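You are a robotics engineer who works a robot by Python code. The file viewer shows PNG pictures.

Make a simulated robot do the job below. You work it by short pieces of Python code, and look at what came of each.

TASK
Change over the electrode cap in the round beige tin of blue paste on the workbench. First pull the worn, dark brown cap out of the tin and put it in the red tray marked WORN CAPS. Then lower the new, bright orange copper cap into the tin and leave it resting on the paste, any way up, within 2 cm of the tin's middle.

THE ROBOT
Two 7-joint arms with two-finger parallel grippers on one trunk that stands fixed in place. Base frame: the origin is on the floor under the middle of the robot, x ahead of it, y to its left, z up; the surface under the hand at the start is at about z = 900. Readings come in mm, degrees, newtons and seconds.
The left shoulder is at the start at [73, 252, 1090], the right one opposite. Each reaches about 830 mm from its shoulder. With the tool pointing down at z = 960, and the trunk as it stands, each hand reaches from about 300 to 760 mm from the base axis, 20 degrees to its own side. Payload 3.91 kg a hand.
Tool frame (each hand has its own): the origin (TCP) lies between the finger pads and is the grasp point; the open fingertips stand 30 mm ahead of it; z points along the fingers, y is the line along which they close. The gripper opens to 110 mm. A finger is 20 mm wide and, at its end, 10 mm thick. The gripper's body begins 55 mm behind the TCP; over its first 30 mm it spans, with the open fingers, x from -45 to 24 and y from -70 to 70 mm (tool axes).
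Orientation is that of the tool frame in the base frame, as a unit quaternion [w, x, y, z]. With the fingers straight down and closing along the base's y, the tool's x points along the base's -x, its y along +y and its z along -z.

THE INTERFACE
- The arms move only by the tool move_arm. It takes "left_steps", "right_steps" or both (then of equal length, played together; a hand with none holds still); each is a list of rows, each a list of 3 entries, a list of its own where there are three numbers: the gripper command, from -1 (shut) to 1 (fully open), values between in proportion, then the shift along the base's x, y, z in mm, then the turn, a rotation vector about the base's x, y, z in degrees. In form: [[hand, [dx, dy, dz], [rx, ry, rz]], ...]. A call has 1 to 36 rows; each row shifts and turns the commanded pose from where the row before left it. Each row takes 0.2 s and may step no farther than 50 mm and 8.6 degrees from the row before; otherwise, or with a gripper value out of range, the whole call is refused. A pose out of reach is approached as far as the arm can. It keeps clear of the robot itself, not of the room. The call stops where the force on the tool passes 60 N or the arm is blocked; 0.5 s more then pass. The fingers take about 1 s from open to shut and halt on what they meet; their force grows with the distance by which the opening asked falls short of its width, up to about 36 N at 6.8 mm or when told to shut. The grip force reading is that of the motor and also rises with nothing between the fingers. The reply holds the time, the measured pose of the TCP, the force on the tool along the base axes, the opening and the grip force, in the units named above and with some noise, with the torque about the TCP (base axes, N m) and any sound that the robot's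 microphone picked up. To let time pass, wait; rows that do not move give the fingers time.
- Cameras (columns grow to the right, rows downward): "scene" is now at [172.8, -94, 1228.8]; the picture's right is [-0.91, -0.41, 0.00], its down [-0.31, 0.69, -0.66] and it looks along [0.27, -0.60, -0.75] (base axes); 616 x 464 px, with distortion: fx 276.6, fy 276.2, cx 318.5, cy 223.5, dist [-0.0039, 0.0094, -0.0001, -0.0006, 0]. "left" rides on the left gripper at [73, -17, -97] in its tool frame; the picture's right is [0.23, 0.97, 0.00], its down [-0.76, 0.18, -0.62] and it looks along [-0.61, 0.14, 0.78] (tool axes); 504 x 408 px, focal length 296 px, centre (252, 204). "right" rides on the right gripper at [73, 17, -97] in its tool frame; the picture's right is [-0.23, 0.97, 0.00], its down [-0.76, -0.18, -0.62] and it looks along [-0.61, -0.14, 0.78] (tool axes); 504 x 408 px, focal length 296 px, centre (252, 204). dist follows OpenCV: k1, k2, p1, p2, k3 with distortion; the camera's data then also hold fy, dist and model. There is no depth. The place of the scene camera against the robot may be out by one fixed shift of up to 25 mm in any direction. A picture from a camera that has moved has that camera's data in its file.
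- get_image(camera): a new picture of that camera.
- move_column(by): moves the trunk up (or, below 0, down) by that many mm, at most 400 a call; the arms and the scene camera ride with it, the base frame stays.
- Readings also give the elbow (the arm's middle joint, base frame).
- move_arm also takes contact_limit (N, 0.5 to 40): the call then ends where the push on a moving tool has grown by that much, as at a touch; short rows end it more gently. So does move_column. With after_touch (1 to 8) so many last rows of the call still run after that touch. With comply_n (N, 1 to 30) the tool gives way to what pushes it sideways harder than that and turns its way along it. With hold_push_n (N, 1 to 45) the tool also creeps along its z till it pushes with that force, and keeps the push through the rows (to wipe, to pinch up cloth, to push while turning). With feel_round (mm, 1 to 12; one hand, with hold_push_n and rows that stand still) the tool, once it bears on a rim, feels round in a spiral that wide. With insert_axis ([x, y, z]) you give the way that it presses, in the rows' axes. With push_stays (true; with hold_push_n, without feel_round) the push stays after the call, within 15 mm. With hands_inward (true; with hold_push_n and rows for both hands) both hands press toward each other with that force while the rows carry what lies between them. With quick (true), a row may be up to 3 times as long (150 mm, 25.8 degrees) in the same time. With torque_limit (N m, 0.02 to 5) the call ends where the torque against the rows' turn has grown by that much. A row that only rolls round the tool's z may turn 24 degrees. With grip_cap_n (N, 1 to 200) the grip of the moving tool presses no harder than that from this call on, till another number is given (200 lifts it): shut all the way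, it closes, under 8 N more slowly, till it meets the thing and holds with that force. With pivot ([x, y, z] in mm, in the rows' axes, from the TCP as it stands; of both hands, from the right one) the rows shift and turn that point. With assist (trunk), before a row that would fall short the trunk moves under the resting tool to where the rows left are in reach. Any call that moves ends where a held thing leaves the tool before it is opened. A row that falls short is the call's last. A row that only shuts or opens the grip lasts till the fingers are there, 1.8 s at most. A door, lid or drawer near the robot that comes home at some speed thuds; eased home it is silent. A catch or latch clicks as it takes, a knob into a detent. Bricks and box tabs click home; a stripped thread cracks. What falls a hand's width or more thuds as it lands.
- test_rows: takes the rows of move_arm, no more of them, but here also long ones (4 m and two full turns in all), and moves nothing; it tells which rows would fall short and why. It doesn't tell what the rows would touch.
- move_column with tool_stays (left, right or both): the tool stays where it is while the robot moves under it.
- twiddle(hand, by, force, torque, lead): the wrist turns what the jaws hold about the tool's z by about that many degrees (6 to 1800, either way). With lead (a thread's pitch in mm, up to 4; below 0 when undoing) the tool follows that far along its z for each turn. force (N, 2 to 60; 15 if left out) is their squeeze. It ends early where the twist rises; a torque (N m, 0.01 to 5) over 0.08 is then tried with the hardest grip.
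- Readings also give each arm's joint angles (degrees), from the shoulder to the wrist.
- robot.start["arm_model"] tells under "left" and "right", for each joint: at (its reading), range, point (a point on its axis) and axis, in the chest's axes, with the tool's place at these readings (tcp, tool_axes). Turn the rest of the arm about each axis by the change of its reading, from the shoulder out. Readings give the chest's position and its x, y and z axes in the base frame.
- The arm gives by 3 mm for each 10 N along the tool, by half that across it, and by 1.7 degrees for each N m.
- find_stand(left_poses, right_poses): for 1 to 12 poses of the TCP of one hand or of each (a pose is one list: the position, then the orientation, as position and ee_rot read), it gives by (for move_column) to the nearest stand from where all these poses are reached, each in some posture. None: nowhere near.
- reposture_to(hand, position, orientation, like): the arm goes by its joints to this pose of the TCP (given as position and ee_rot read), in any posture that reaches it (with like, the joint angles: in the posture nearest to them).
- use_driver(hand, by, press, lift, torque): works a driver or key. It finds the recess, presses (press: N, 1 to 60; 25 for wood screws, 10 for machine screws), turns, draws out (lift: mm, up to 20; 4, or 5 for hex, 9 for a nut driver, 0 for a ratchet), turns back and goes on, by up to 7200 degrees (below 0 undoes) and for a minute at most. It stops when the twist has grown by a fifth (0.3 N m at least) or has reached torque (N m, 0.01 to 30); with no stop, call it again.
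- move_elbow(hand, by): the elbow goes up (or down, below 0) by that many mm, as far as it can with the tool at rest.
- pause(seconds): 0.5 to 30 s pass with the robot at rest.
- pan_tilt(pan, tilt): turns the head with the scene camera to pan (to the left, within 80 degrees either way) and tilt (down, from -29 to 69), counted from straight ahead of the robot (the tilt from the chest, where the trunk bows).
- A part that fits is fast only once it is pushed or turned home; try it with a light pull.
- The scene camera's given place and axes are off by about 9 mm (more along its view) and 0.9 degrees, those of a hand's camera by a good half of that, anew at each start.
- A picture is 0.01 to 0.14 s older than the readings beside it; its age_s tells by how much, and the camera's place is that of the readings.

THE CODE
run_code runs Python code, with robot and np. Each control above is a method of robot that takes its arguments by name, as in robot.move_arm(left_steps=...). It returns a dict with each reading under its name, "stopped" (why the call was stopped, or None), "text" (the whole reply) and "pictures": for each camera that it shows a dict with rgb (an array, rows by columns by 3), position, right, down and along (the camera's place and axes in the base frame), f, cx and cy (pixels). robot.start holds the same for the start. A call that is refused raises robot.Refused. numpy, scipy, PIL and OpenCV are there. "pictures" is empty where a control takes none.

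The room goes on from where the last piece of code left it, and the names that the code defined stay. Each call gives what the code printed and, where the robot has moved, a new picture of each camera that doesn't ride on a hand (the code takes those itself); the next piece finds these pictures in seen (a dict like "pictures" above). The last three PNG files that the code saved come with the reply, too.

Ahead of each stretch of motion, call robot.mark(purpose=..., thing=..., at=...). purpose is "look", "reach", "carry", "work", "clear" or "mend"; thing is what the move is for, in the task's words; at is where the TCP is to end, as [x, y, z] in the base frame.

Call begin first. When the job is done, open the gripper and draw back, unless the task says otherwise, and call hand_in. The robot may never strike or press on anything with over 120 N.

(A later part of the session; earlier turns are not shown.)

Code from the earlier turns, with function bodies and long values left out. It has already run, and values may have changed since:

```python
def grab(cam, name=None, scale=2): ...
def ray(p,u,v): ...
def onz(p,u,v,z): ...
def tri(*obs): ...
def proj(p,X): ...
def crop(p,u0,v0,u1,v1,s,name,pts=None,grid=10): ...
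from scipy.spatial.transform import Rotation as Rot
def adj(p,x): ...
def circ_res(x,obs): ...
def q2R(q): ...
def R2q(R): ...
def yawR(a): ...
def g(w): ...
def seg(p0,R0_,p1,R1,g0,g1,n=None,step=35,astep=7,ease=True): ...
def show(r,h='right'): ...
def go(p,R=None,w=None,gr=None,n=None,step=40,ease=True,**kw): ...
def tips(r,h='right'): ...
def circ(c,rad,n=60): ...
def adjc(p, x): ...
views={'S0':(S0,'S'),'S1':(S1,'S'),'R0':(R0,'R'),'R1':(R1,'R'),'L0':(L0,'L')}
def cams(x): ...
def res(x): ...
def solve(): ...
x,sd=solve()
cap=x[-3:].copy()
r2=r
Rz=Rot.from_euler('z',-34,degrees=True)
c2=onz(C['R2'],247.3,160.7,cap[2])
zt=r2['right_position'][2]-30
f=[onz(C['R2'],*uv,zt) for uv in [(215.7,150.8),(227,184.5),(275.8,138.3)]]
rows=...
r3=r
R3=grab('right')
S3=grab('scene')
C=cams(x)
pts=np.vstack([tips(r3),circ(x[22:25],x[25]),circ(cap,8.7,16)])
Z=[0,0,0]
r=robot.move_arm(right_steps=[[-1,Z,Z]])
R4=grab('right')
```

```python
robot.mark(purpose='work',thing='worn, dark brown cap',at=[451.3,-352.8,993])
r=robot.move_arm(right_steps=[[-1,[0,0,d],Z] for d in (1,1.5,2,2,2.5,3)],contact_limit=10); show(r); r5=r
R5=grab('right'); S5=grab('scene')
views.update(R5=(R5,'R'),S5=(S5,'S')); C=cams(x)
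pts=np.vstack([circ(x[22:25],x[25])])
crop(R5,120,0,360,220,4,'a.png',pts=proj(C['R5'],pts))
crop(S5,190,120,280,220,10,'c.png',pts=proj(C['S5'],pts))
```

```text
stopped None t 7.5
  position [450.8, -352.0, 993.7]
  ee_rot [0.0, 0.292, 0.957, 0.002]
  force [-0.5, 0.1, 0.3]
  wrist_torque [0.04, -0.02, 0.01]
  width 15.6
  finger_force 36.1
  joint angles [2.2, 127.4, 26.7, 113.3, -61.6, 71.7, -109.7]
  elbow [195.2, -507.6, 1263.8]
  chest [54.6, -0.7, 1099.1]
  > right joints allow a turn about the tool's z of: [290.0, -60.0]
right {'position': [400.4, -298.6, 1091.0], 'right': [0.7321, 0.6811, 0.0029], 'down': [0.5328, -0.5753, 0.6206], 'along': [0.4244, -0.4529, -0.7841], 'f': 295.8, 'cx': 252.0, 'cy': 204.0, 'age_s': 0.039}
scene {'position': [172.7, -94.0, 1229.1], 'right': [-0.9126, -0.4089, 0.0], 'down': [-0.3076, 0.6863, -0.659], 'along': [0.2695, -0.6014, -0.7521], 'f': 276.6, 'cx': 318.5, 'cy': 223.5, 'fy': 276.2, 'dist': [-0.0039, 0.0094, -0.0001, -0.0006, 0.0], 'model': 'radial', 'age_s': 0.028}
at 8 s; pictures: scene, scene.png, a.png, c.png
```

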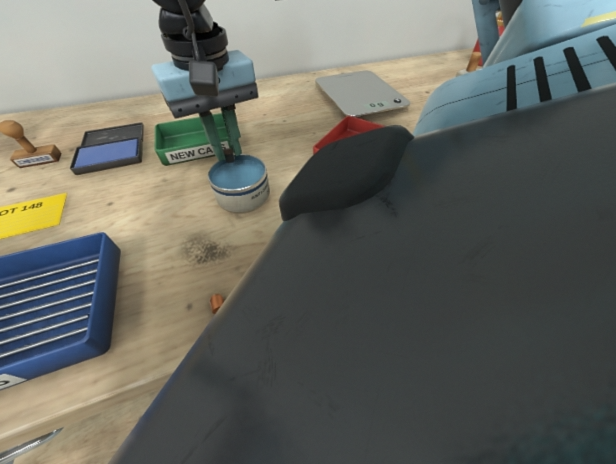

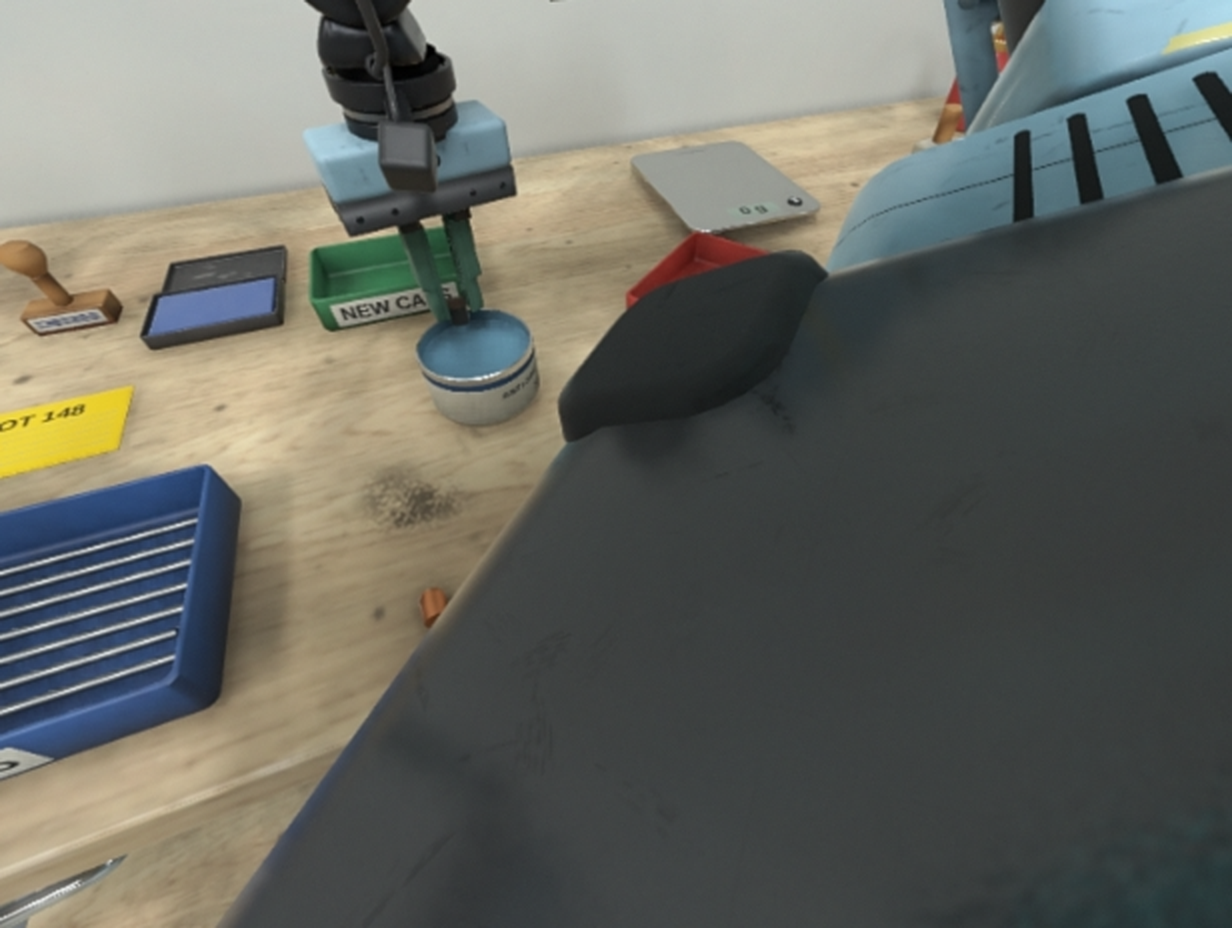

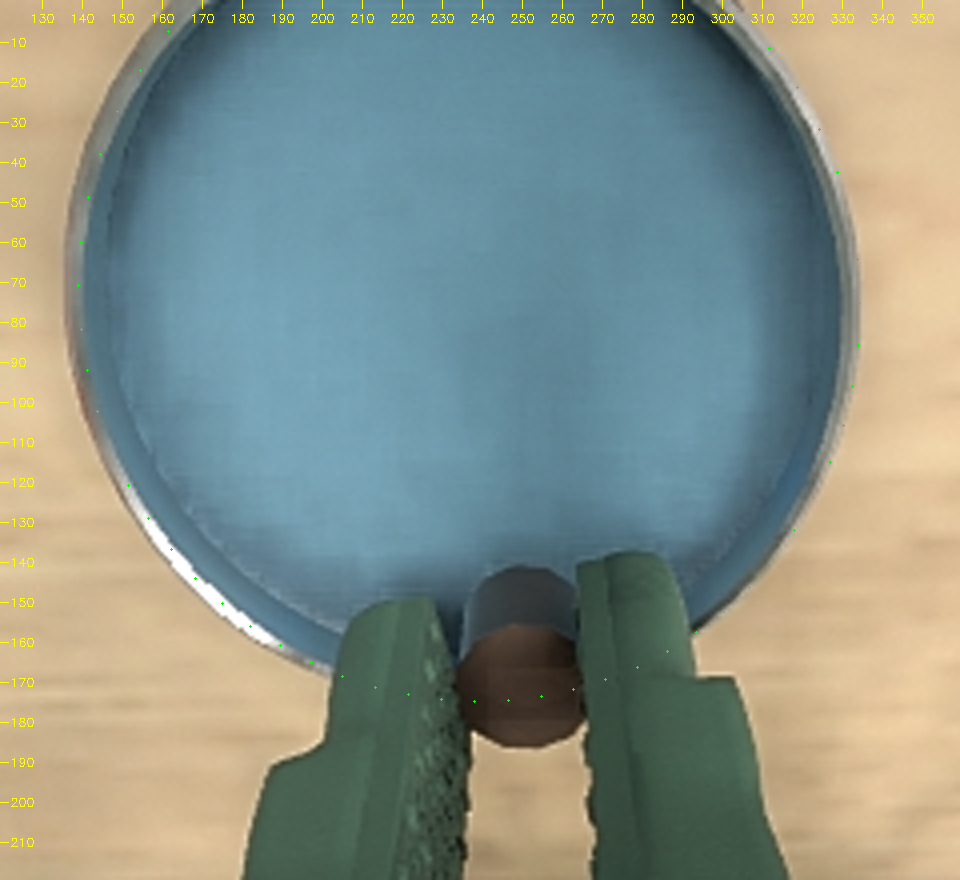

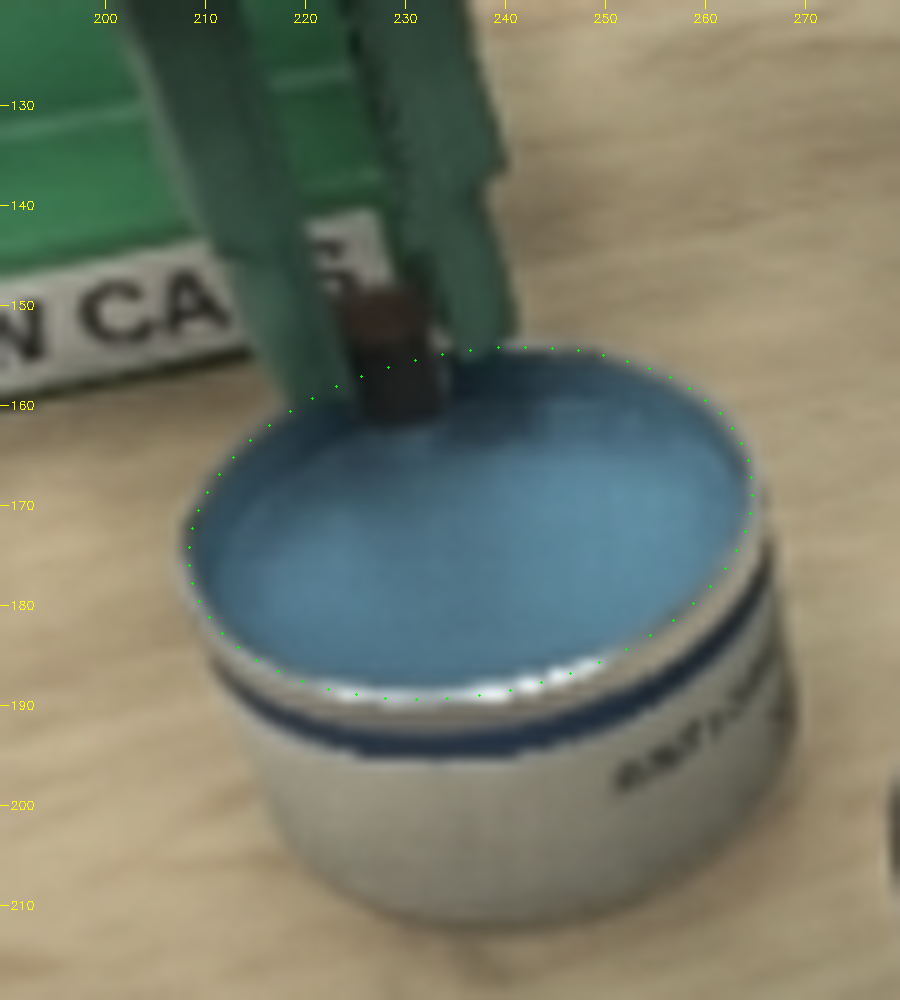

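```python
tc=np.array([onz(C['R0'],*uv,936) for uv in [(58.5,69),(161,58),(177,128.5),(89.5,136.5)]]); print(tc,tc.mean(0))
def bez(P,n):
    from math import comb
    P=np.array(P,float); k=len(P)-1; t=np.linspace(0,1,400)
    B=sum(comb(k,i)*np.outer(t**i*(1-t)**(k-i),P[i]) for i in range(k+1))
    s=np.r_[0,np.cumsum(np.linalg.norm(np.diff(B,axis=0),axis=1))]
    u=np.linspace(0,1,n+1); e=(3*u**2-2*u**3)
    return np.stack([np.interp(e*s[-1],s,B[:,i]) for i in range(3)],1), e
def bezrows(P,n,gr,turn=(0,0,0)):
    Q,e=bez(P,n); gs=gr if hasattr(gr,'__len__') else [gr]*n
    return [[float(gs[i]),(Q[i+1]-Q[i]).tolist(),(np.array(turn,float)*(e[i+1]-e[i])).tolist()] for i in range(n)],Q
p=np.array([451,-352.4,993.7]); T=np.r_[tc.mean(0)[:2],958]
rows,Q=bezrows([p,p+[0,0,70],T+[0,0,110],T],14,-1); print(Q)
t=robot.test_rows(right_steps=rows)['text']; print(t)
if 'every row' in t:
    robot.mark(purpose='carry',thing='worn, dark brown cap',at=[float(T[0]),float(T[1]),943])
    r=robot.move_arm(right_steps=rows); show(r); r6=r
    R6=grab('right'); S6=grab('scene')
```

```text
[[ 247.27 -581.87  936.  ]
 [ 264.44 -448.15  936.  ]
 [ 357.92 -463.93  936.  ]
 [ 340.73 -595.16  936.  ]] [ 302.59 -522.28  936.  ]
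[[ 451.   -352.4   993.7 ]
 [ 450.81 -352.61  997.93]
 [ 448.33 -355.46 1009.14]
 [ 440.35 -364.6  1022.61]
 [ 426.87 -380.02 1033.69]
 [ 409.65 -399.73 1040.85]
 [ 390.21 -421.99 1043.8 ]
 [ 369.85 -445.29 1042.35]
 [ 349.87 -468.15 1036.24]
 [ 331.75 -488.9  1025.21]
 [ 317.22 -505.54 1009.52]
 [ 307.88 -516.22  991.08]
 [ 303.72 -520.99  974.01]
 [ 302.67 -522.19  962.24]
 [ 302.59 -522.28  958.  ]]
every row is in reach
stopped None t 11.2
  position [302.2, -521.8, 955.8]
  ee_rot [0.001, 0.291, 0.957, -0.002]
  force [0.1, -0.2, -1.2]
  wrist_torque [-0.02, 0.0, -0.01]
  width 15.6
  finger_force 36.4
  joint angles [75.0, 115.8, -47.9, 123.0, -75.1, 80.1, -133.2]
  elbow [0.0, -563.6, 1191.0]
  chest [54.8, -0.8, 1098.3]
  > right joints allow a turn about the tool's z of: [330.0, -40.0]
right {'position': [251.9, -469.1, 1054.6], 'right': [0.73, 0.6834, -0.0033], 'down': [0.5351, -0.5686, 0.6248], 'along': [0.425, -0.4579, -0.7808], 'f': 295.8, 'cx': 252.0, 'cy': 204.0, 'age_s': 0.039}
scene {'position': [173.0, -94.1, 1228.2], 'right': [-0.9126, -0.4089, 0.0001], 'down': [-0.3076, 0.6864, -0.6589], 'along': [0.2694, -0.6014, -0.7522], 'f': 276.6, 'cx': 318.5, 'cy': 223.5, 'fy': 276.2, 'dist': [-0.0039, 0.0094, -0.0001, -0.0006, 0.0], 'model': 'radial', 'age_s': 0.029}
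at 11 s; pictures: scene, right.png, scene.png
```

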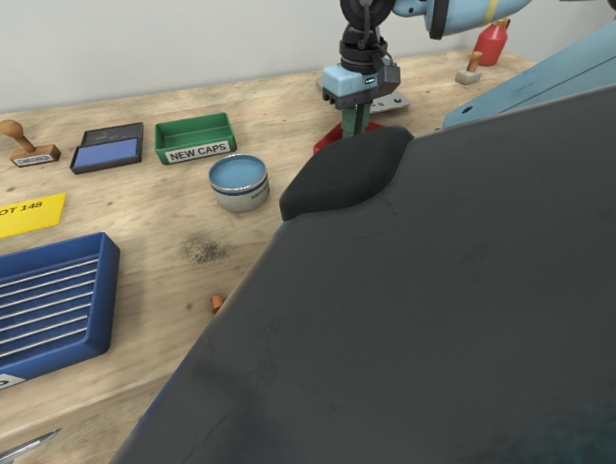

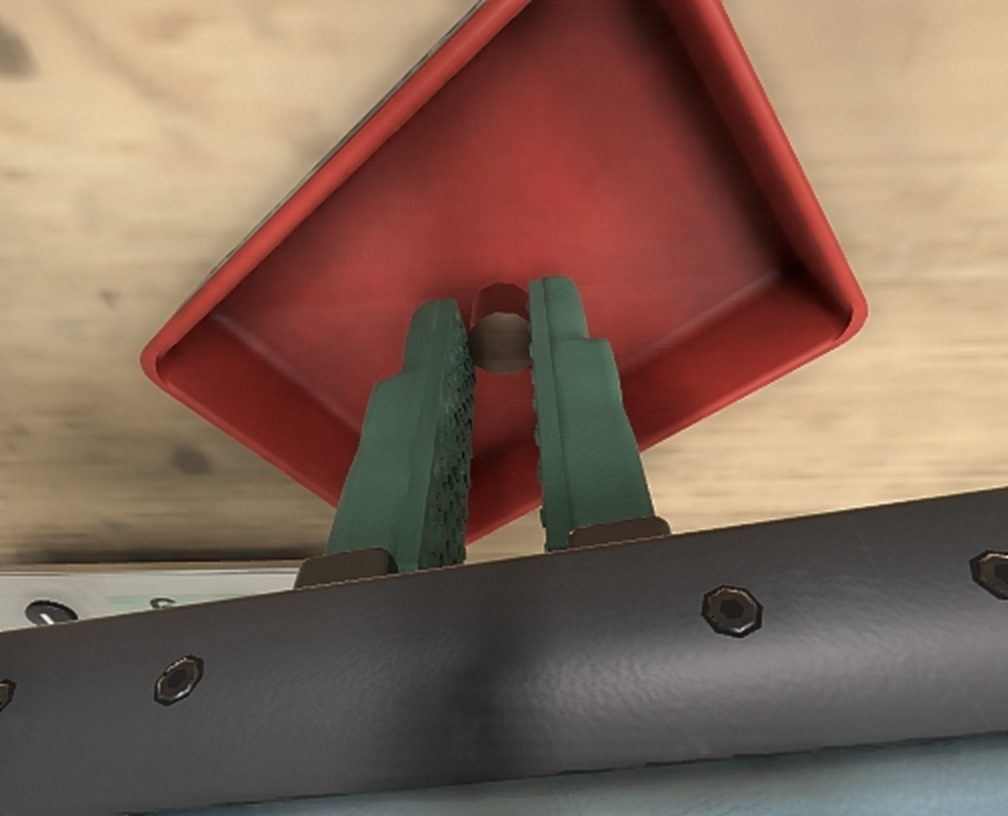

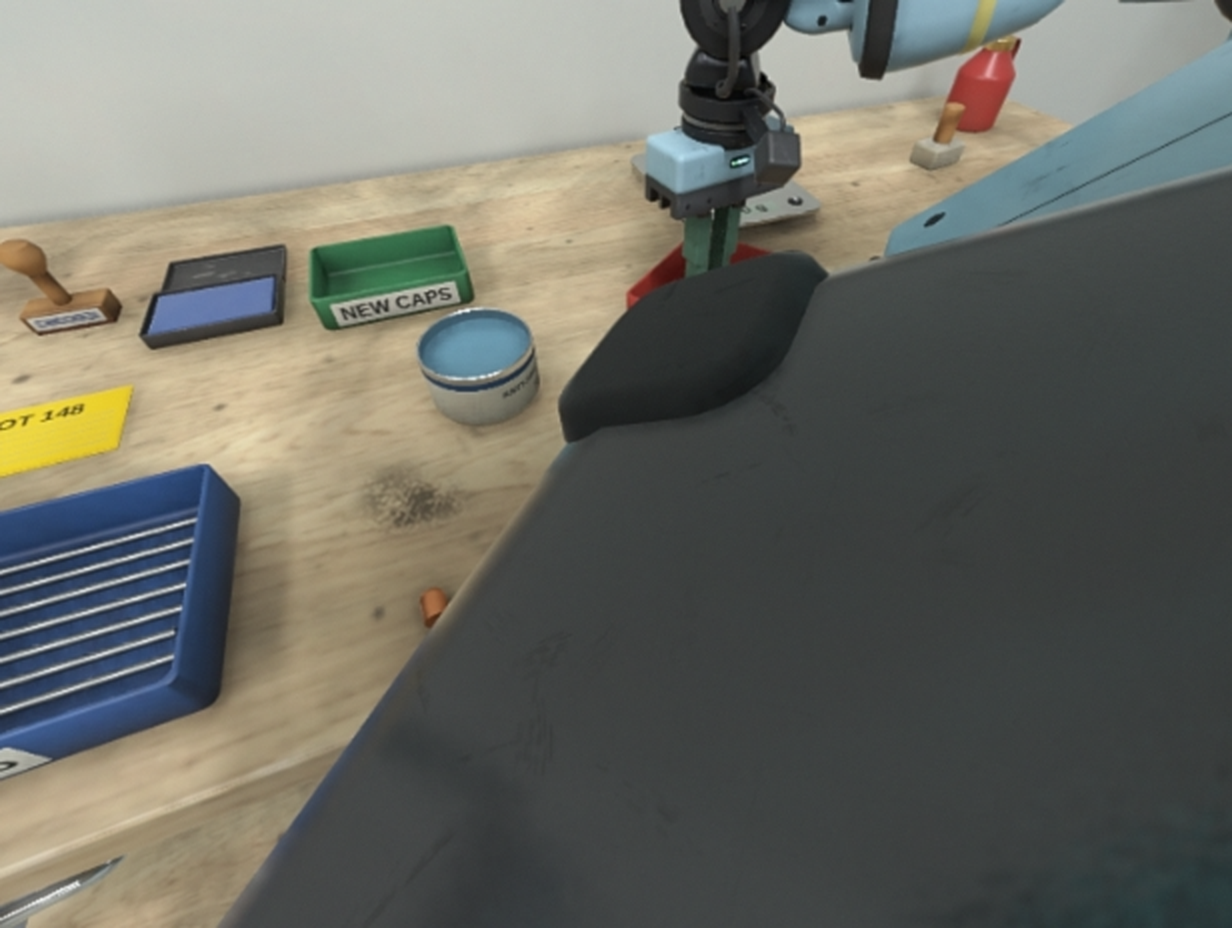

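```python
r=robot.move_arm(right_steps=[[-1,[0,0,-d],Z] for d in (4,4,2.5,2,1.5,1.5,1.5,1.5)],contact_limit=2.5); show(r); r7=r
R7=grab('right')
```

```text
stopped stopped in row 5 (right hand): the force on the tool changed by as much as was asked; the commanded pose now lies on the row's line, as far along as the tool got t 12.7
  position [302.4, -522.3, 945.0]
  ee_rot [0.001, 0.291, 0.957, -0.002]
  force [-0.4, -0.3, 0.5]
  wrist_torque [0.02, -0.01, 0.0]
  width 15.6
  finger_force 36.0
  joint angles [74.5, 115.4, -49.4, 123.3, -76.3, 78.3, -132.9]
  elbow [0.7, -560.8, 1191.5]
  chest [54.7, -0.7, 1098.3]
  > right joints allow a turn about the tool's z of: [330.0, -40.0]
  > stopped in row 5 (right hand): the force on the tool changed by as much as was asked; the commanded pose now lies on the row's line, as far along as the tool got
right {'position': [252.2, -467.7, 1043.1], 'right': [0.7303, 0.6831, -0.0013], 'down': [0.5337, -0.5693, 0.6253], 'along': [0.4265, -0.4573, -0.7804], 'f': 295.8, 'cx': 252.0, 'cy': 204.0, 'age_s': 0.027}
at 13 s; pictures: scene, right.png
```

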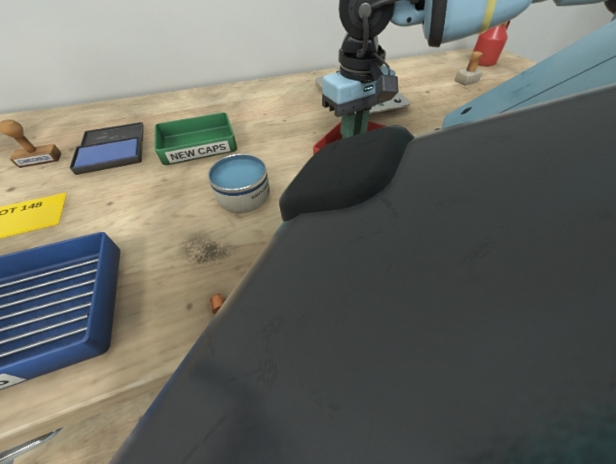

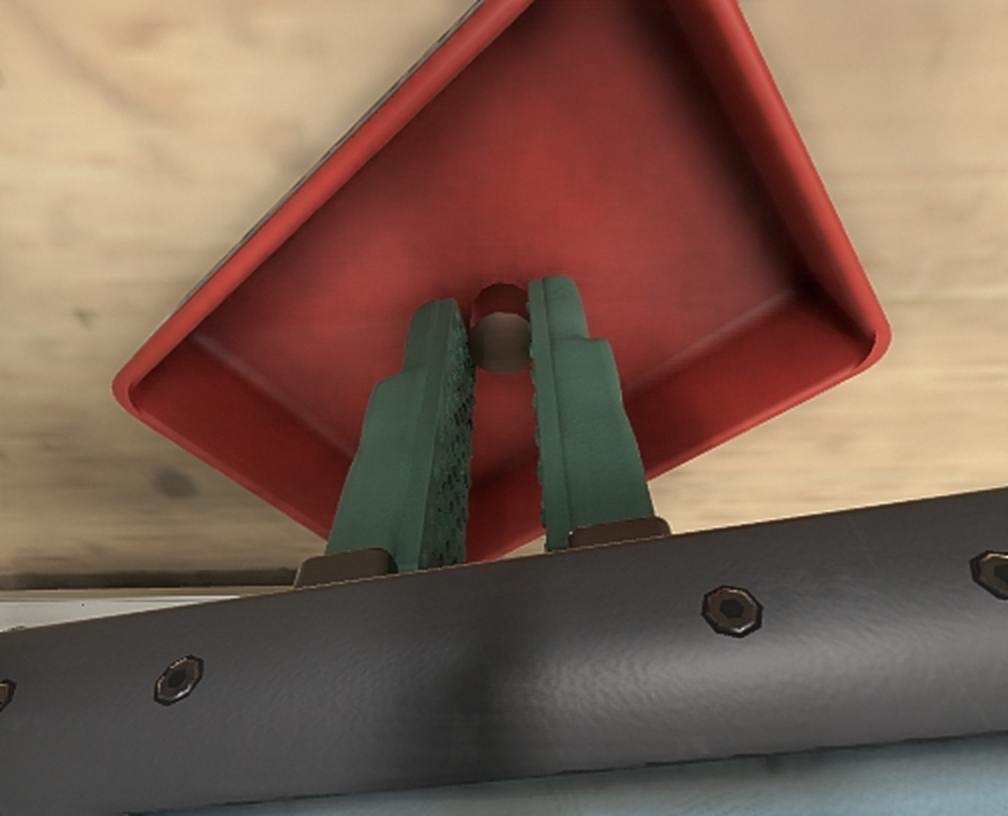

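```python
a=onz(C['R0'],392.7,56.5,907.5); b=onz(C['R0'],384.8,70.5,907.5); print(a,b,np.degrees(np.arctan2(*(b-a)[1::-1])))
print(tri((C['S0'],217,303),(C['R0'],388.5,63)))
robot.mark(purpose='clear',thing='worn, dark brown cap',at=[304,-514,997])
rows=[[g(34),Z,Z],[g(34),[0,0,6],Z],[g(34),[0,0,15],Z],[g(34),[0.5,3,19],Z],[g(34),[1,5,12],Z]]
r=robot.move_arm(right_steps=rows); show(r); r8=r
R8=grab('right')
```

```text
[ 336.67 -150.94  907.5 ] [ 352.79 -160.46  907.5 ] -30.56133854122434
(array([ 343.62, -156.01,  906.98]), [np.float64(0.4369954222435104), np.float64(0.4369954222433322)])
stopped None t 14.4
  position [303.3, -513.6, 997.5]
  ee_rot [0.001, 0.291, 0.957, -0.002]
  force [0.2, -0.3, -0.2]
  wrist_torque [-0.03, -0.04, 0.01]
  width 34.6
  finger_force 0.1
  joint angles [75.1, 115.9, -40.1, 122.1, -71.0, 86.6, -132.3]
  elbow [-0.4, -561.5, 1197.1]
  chest [54.8, -0.7, 1098.3]
  > right joints allow a turn about the tool's z of: [320.0, -40.0]
right {'position': [254.6, -459.4, 1096.5], 'right': [0.7308, 0.6827, -0.0022], 'down': [0.5331, -0.5686, 0.6265], 'along': [0.4265, -0.459, -0.7794], 'f': 295.8, 'cx': 252.0, 'cy': 204.0, 'age_s': 0.018}
at 14 s; pictures: scene, right.png
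```

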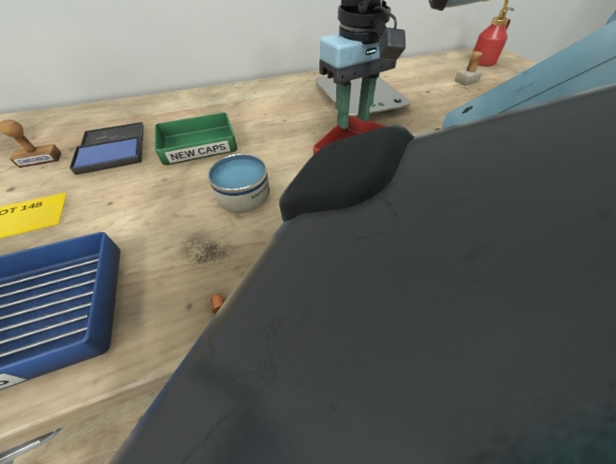

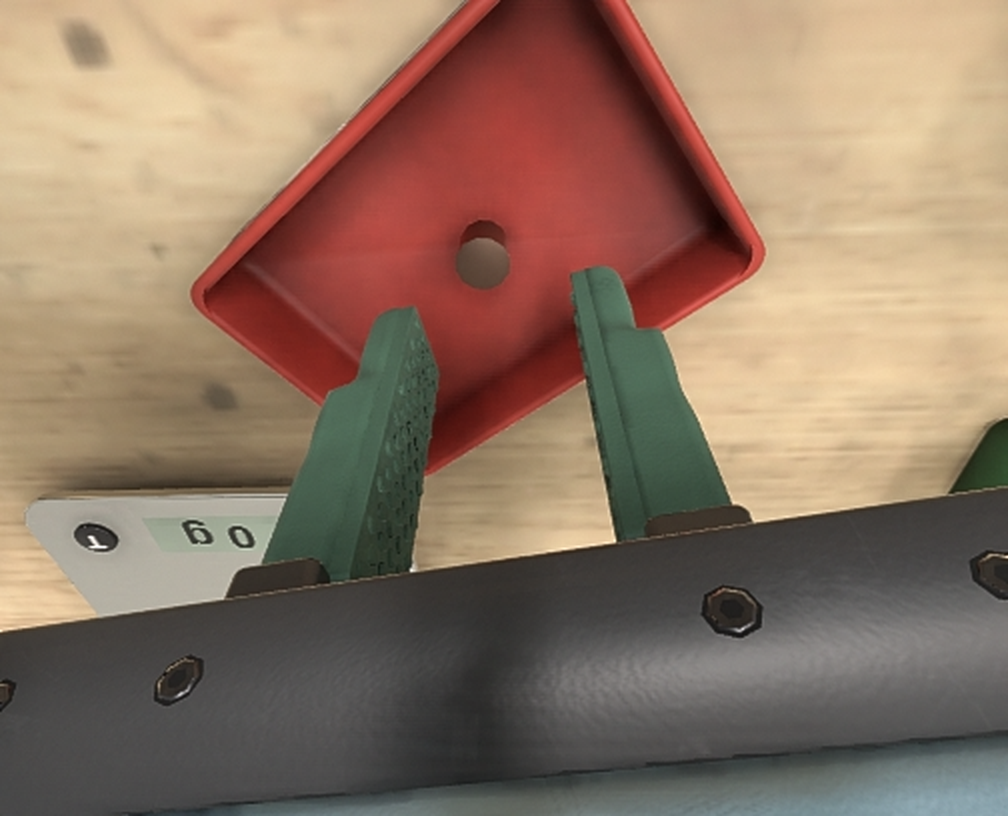

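```python
p=np.array([303.8,-513.6,997.5]); T=np.array([344.3,-155.8,960])
rows,Q=bezrows([p,p+[8,110,25],T+[-5,-40,70],T],15,g(34),turn=(0,0,3)); print(Q)
t=robot.test_rows(right_steps=rows)['text']; print(t)
if 'every row' in t:
    robot.mark(purpose='reach',thing='new, bright orange copper cap',at=[344.3,-155.8,933])
    r=robot.move_arm(right_steps=rows); show(r); r9=r
    R9=grab('right'); S9=grab('scene')
    views.update(R9=(R9,'R'),S9=(S9,'S')); C=cams(x)
    crop(R9,170,70,330,200,7,'a.png',pts=proj(C['R9'],np.vstack([tips(r9),a,b])))
```

```text
[[ 303.8  -513.6   997.5 ]
 [ 304.15 -508.93  998.54]
 [ 305.19 -495.76 1001.24]
 [ 306.98 -475.3  1004.84]
 [ 309.51 -448.82 1008.63]
 [ 312.73 -417.61 1011.97]
 [ 316.5  -383.   1014.34]
 [ 320.69 -346.35 1015.29]
 [ 325.1  -309.05 1014.41]
 [ 329.55 -272.55 1011.3 ]
 [ 333.8  -238.39 1005.65]
 [ 337.61 -208.23  997.25]
 [ 340.71 -183.93  986.3 ]
 [ 342.86 -167.18  974.15]
 [ 343.98 -158.35  964.04]
 [ 344.3  -155.8   960.  ]]
every row is in reach
stopped None t 18.0
  position [345.2, -155.3, 959.5]
  ee_rot [0.001, 0.265, 0.964, 0.0]
  force [0.1, 0.5, 0.6]
  wrist_torque [-0.01, 0.02, -0.03]
  width 34.6
  finger_force 0.0
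  joint angles [120.0, 43.2, -76.5, 136.4, -80.7, 99.4, -55.3]
  elbow [335.6, -460.2, 1097.3]
  chest [54.6, -0.7, 1098.8]
  > right joints allow a turn about the tool's z of: [230.0, -120.0]
right {'position': [291.0, -104.4, 1057.9], 'right': [0.6942, 0.7198, 0.0007], 'down': [0.5613, -0.542, 0.6254], 'along': [0.4505, -0.4338, -0.7803], 'f': 295.8, 'cx': 252.0, 'cy': 204.0, 'age_s': 0.038}
scene {'position': [172.8, -94.0, 1228.8], 'right': [-0.9126, -0.4089, 0.0], 'down': [-0.3076, 0.6863, -0.659], 'along': [0.2695, -0.6014, -0.7521], 'f': 276.6, 'cx': 318.5, 'cy': 223.5, 'fy': 276.2, 'dist': [-0.0039, 0.0094, -0.0001, -0.0006, 0.0], 'model': 'radial', 'age_s': 0.028}
at 18 s; pictures: scene, right.png, scene.png, a.png
```

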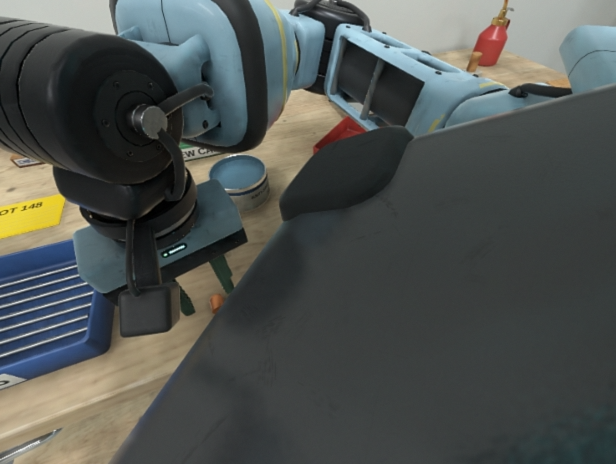

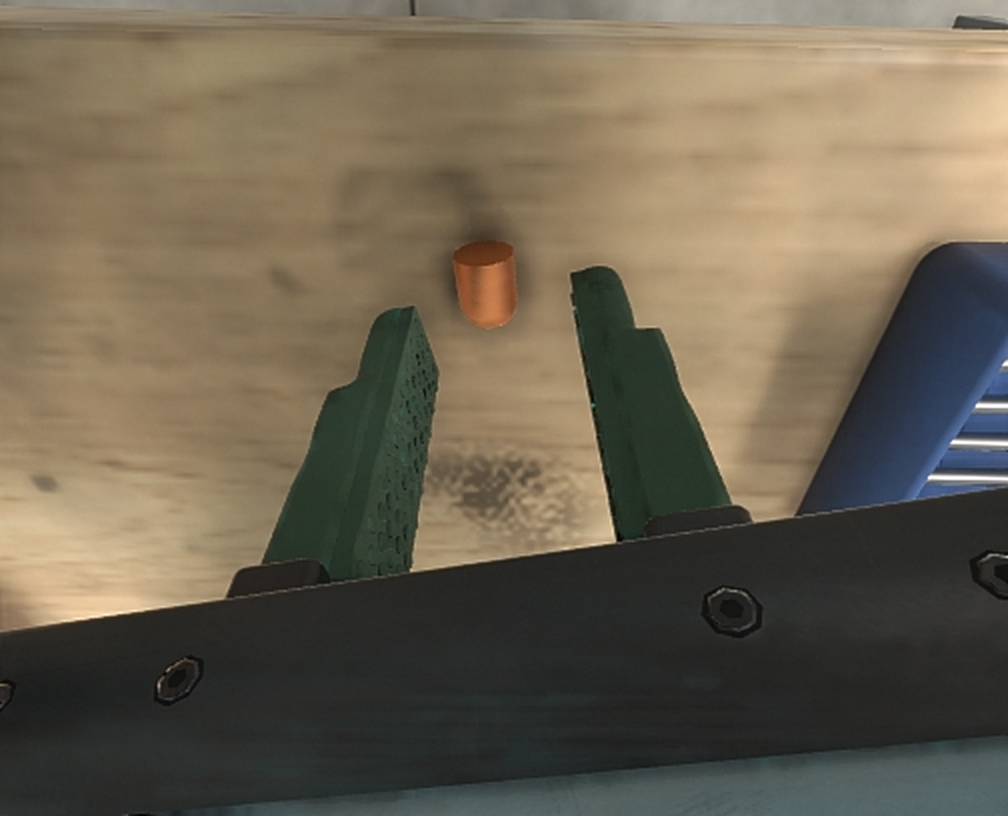

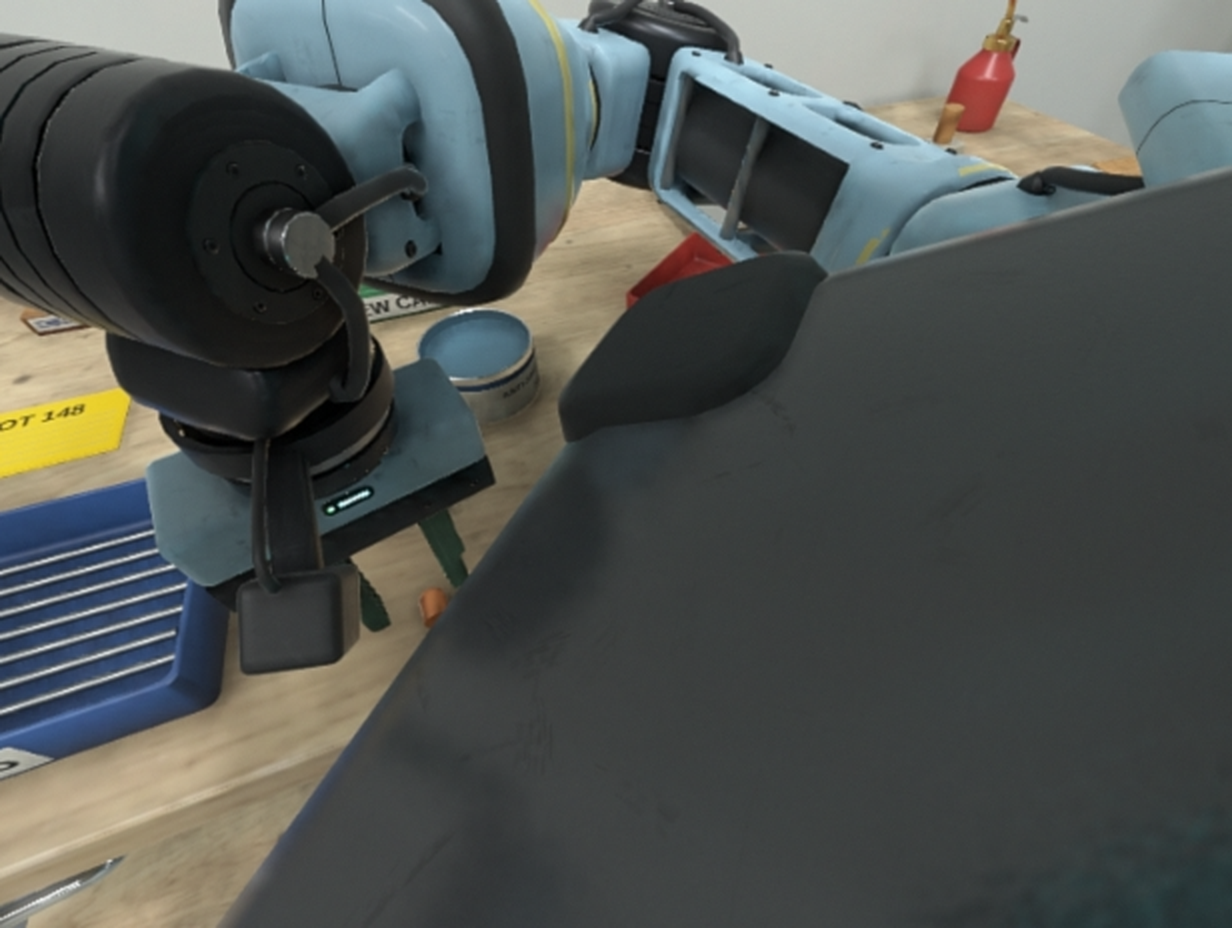

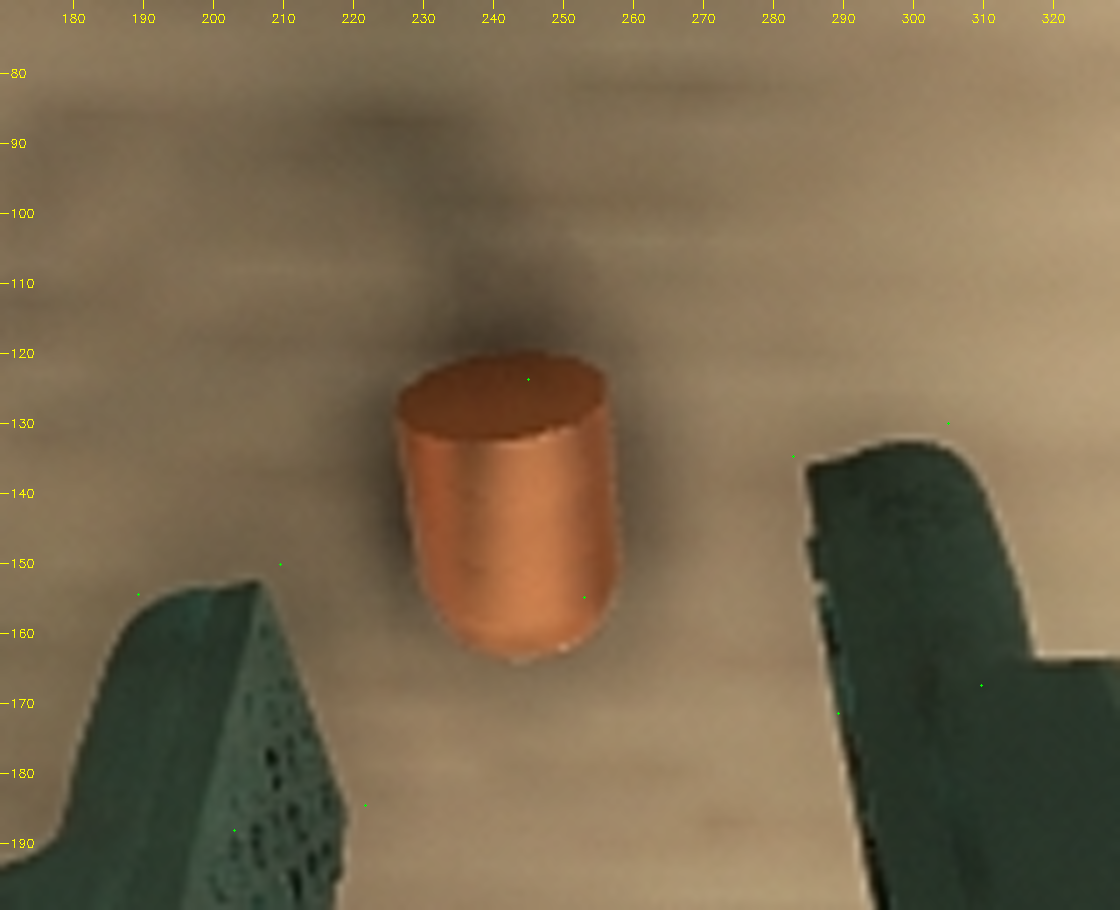

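```python
zc=908
a=onz(C['R9'],241.3,126.2,zc); b=onz(C['R9'],243.5,150.5,zc); e=onz(C['R9'],244.6,162.5,zc)
print(a,b,e,'ang',np.degrees(np.arctan2(*(b-a)[1::-1])),'len',np.linalg.norm(e-a))
l=onz(C['R9'],226.2,128,zc); rr=onz(C['R9'],256.5,124.3,zc); print('dia',np.linalg.norm(l-rr),np.degrees(np.arctan2(*(rr-l)[1::-1]))-90)
cn=a+(e-a)*0.45; print('centre',cn)
Rz=Rot.from_euler('z',-31,degrees=True)
f=np.array([onz(C['R9'],*uv,930) for uv in [(206.5,152.5),(219.3,185.5),(284.7,136)]]); print(f, 'mid',(f[1]+f[2])/2)
print(tri((C['R9'],241.3,126.2),(C['R0'],392.7,56.5)))
```

```text
[ 336.15 -153.08  908.  ] [ 346.99 -162.16  908.  ] [ 352.82 -167.04  908.  ] ang -39.95557396199151 len 21.74247784070493
dia 15.878984392229953 -36.41770677149792
centre [ 343.65 -159.36  908.  ]
[[ 327.49 -166.76  930.  ]
 [ 344.36 -176.36  930.  ]
 [ 346.34 -135.04  930.  ]] mid [ 345.35 -155.7   930.  ]
(array([ 335.5 , -152.2 ,  910.73]), [np.float64(0.1700564063458834), np.float64(0.17005640634586078)])
at 18 s; pictures: none, as the robot has not moved
```

```python
rows=[[g(28),[-0.5,-1.1,-5],[0,0,-2]],[g(28),[-0.6,-1.3,-5],[0,0,-3]],[g(28),[-0.5,-1.2,-5],[0,0,-3]],[g(28),[0,0,-5],Z],[g(28),[0,0,-4],Z],[g(28),[0,0,-2.5],Z]]
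robot.mark(purpose='reach',thing='new, bright orange copper cap',at=[343.7,-159.3,933.5])
r=robot.move_arm(right_steps=rows,contact_limit=4); show(r); r10=r
R10=grab('right')
views.update(R10=(R10,'R')); C=cams(x)
crop(R10,170,90,330,220,7,'a.png',pts=proj(C['R10'],np.vstack([tips(r10),a,b,e])))
```

```text
stopped None t 19.5
  position [343.0, -159.5, 933.7]
  ee_rot [0.0, 0.333, 0.943, -0.001]
  force [0.0, 0.2, -0.3]
  wrist_torque [0.02, 0.01, 0.05]
  width 28.5
  finger_force 0.0
  joint angles [117.0, 44.5, -78.8, 137.7, -85.2, 97.8, -47.6]
  elbow [332.2, -463.6, 1082.5]
  chest [54.6, -0.7, 1098.8]
  > right joints allow a turn about the tool's z of: [220.0, -120.0]
right {'position': [298.6, -99.2, 1031.3], 'right': [0.7896, 0.6136, -0.0018], 'down': [0.4798, -0.6156, 0.6251], 'along': [0.3825, -0.4945, -0.7804], 'f': 295.8, 'cx': 252.0, 'cy': 204.0, 'age_s': 0.042}
at 19 s; pictures: scene, right.png, a.png
```

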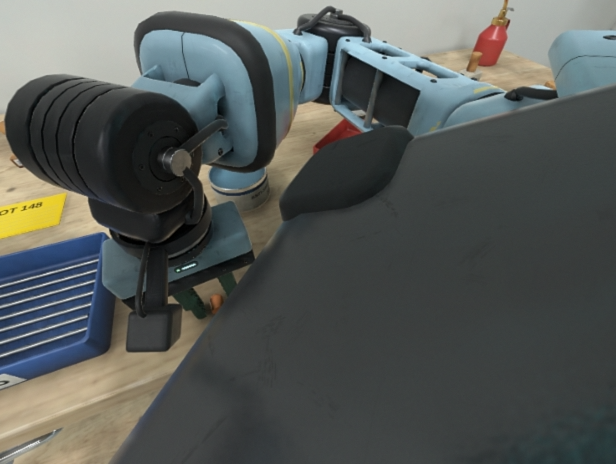

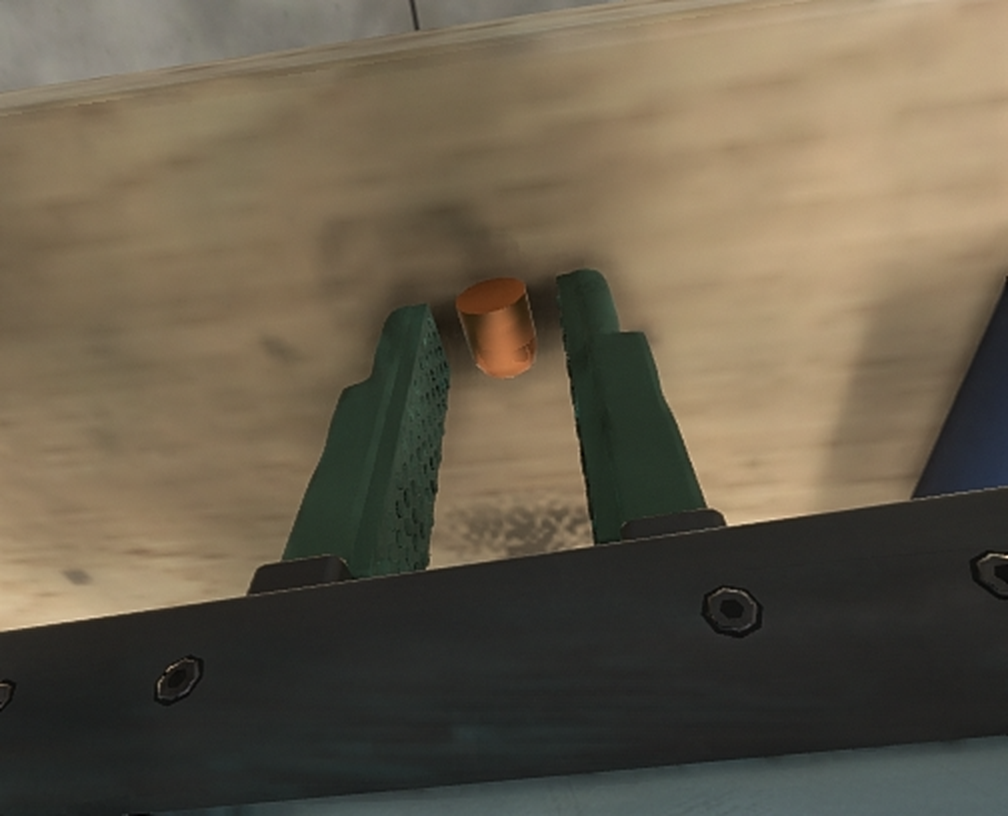

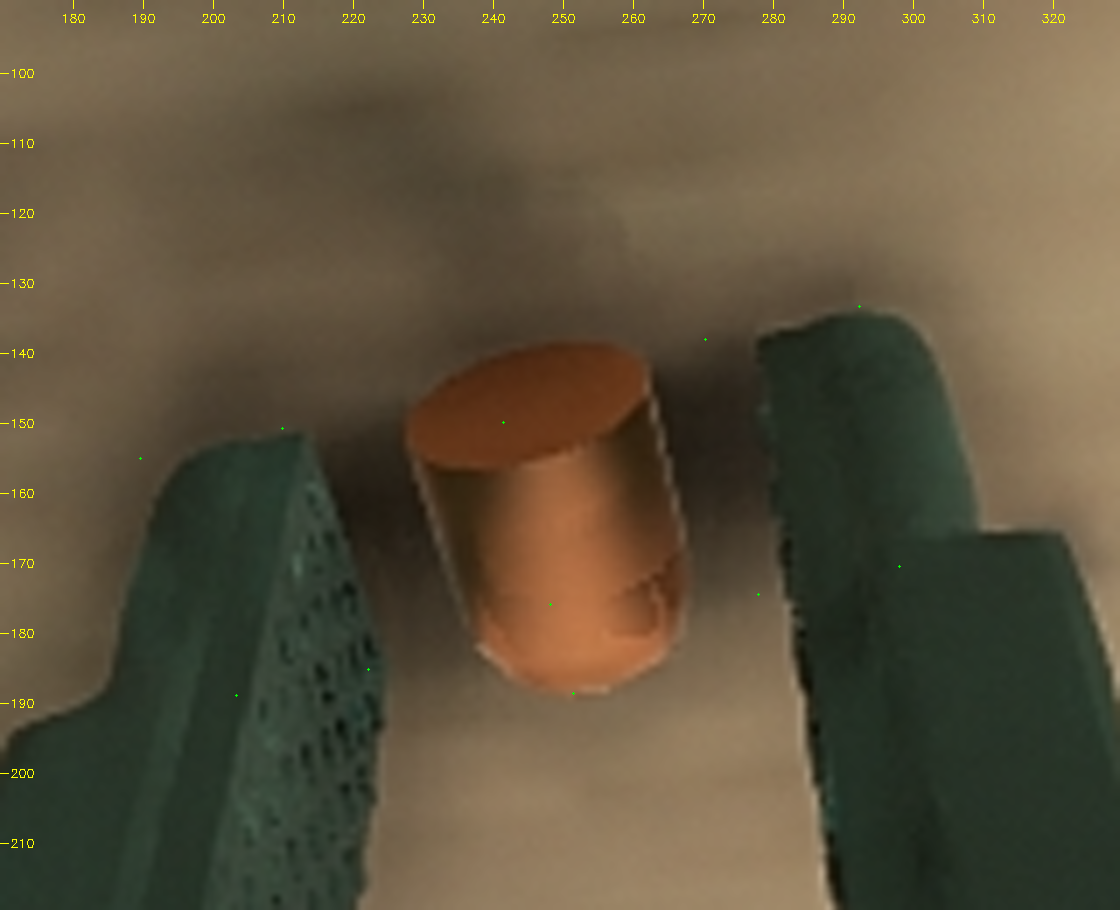

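```python
r=robot.move_arm(right_steps=[[-1,Z,Z]],grip_cap_n=20); show(r); r11=r
R11=grab('right','grip.png')
p=np.array([343.5,-159.3,933.7]); T=np.array([428,-335.2,992])
rows,Q=bezrows([p,p+[0,0,115],T+[-5,10,65],T],13,-1); print(Q)
t=robot.test_rows(right_steps=rows)['text']; print(t)
if 'every row' in t and 12<r['right_width']<17.5 and r['right_finger_force']>12:
    robot.mark(purpose='carry',thing='new, bright orange copper cap',at=[428,-335.2,977])
    r=robot.move_arm(right_steps=rows); show(r); r12=r
    R12=grab('right'); S12=robot.get_image(camera='scene')['pictures']['scene']
    views.update(R12=(R12,'R'),S12=(S12,'S')); C=cams(x)
    crop(S12,190,120,280,220,10,'c.png',pts=proj(C['S12'],circ(x[22:25],x[25])))
```

```text
stopped None t 20.5
  position [343.0, -159.5, 933.6]
  ee_rot [0.0, 0.333, 0.943, -0.001]
  force [0.3, 0.7, -0.1]
  wrist_torque [0.03, -0.01, -0.02]
  width 14.6
  finger_force 17.8
  joint angles [117.0, 44.5, -78.8, 137.7, -85.2, 97.8, -47.6]
  elbow [332.2, -463.6, 1082.5]
  chest [54.6, -0.7, 1098.8]
  > right joints allow a turn about the tool's z of: [220.0, -120.0]
right {'position': [298.7, -99.2, 1031.2], 'right': [0.7897, 0.6135, -0.0019], 'down': [0.4798, -0.6156, 0.6251], 'along': [0.3824, -0.4945, -0.7804], 'f': 295.8, 'cx': 252.0, 'cy': 204.0, 'age_s': 0.03}
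[[ 343.5  -159.3   933.7 ]
 [ 343.54 -159.39  938.18]
 [ 344.11 -160.57  950.58]
 [ 346.36 -165.26  968.83]
 [ 351.6  -176.2   989.57]
 [ 360.31 -194.37 1008.49]
 [ 371.7  -218.12 1022.53]
 [ 384.46 -244.73 1030.58]
 [ 397.36 -271.6  1032.62]
 [ 409.24 -296.32 1028.88]
 [ 418.89 -316.39 1019.87]
 [ 425.06 -329.18 1007.4 ]
 [ 427.54 -334.27  996.36]
 [ 428.   -335.2   992.  ]]
every row is in reach
stopped stopped in row 6 (right hand): the held thing left the tool; the commanded pose is now the measured one t 22.3
  position [368.8, -214.2, 1021.1]
  ee_rot [0.001, 0.335, 0.942, 0.001]
  force [0.2, -0.4, 0.5]
  wrist_torque [0.01, 0.01, -0.02]
  width 0.0
  finger_force 26.9
  joint angles [128.9, 53.7, -73.9, 130.9, -70.9, 103.4, -60.7]
  elbow [288.1, -505.0, 1130.4]
  chest [55.7, 0.3, 1099.5]
  > right joints allow a turn about the tool's z of: [240.0, -110.0]
  > stopped in row 6 (right hand): the held thing left the tool; the commanded pose is now the measured one
right {'position': [323.5, -157.2, 1119.3], 'right': [0.7909, 0.612, 0.0049], 'down': [0.4774, -0.6219, 0.6207], 'along': [0.383, -0.4886, -0.784], 'f': 295.8, 'cx': 252.0, 'cy': 204.0, 'age_s': 0.025}
at 22 s; pictures: scene, grip.png, right.png, c.png
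```

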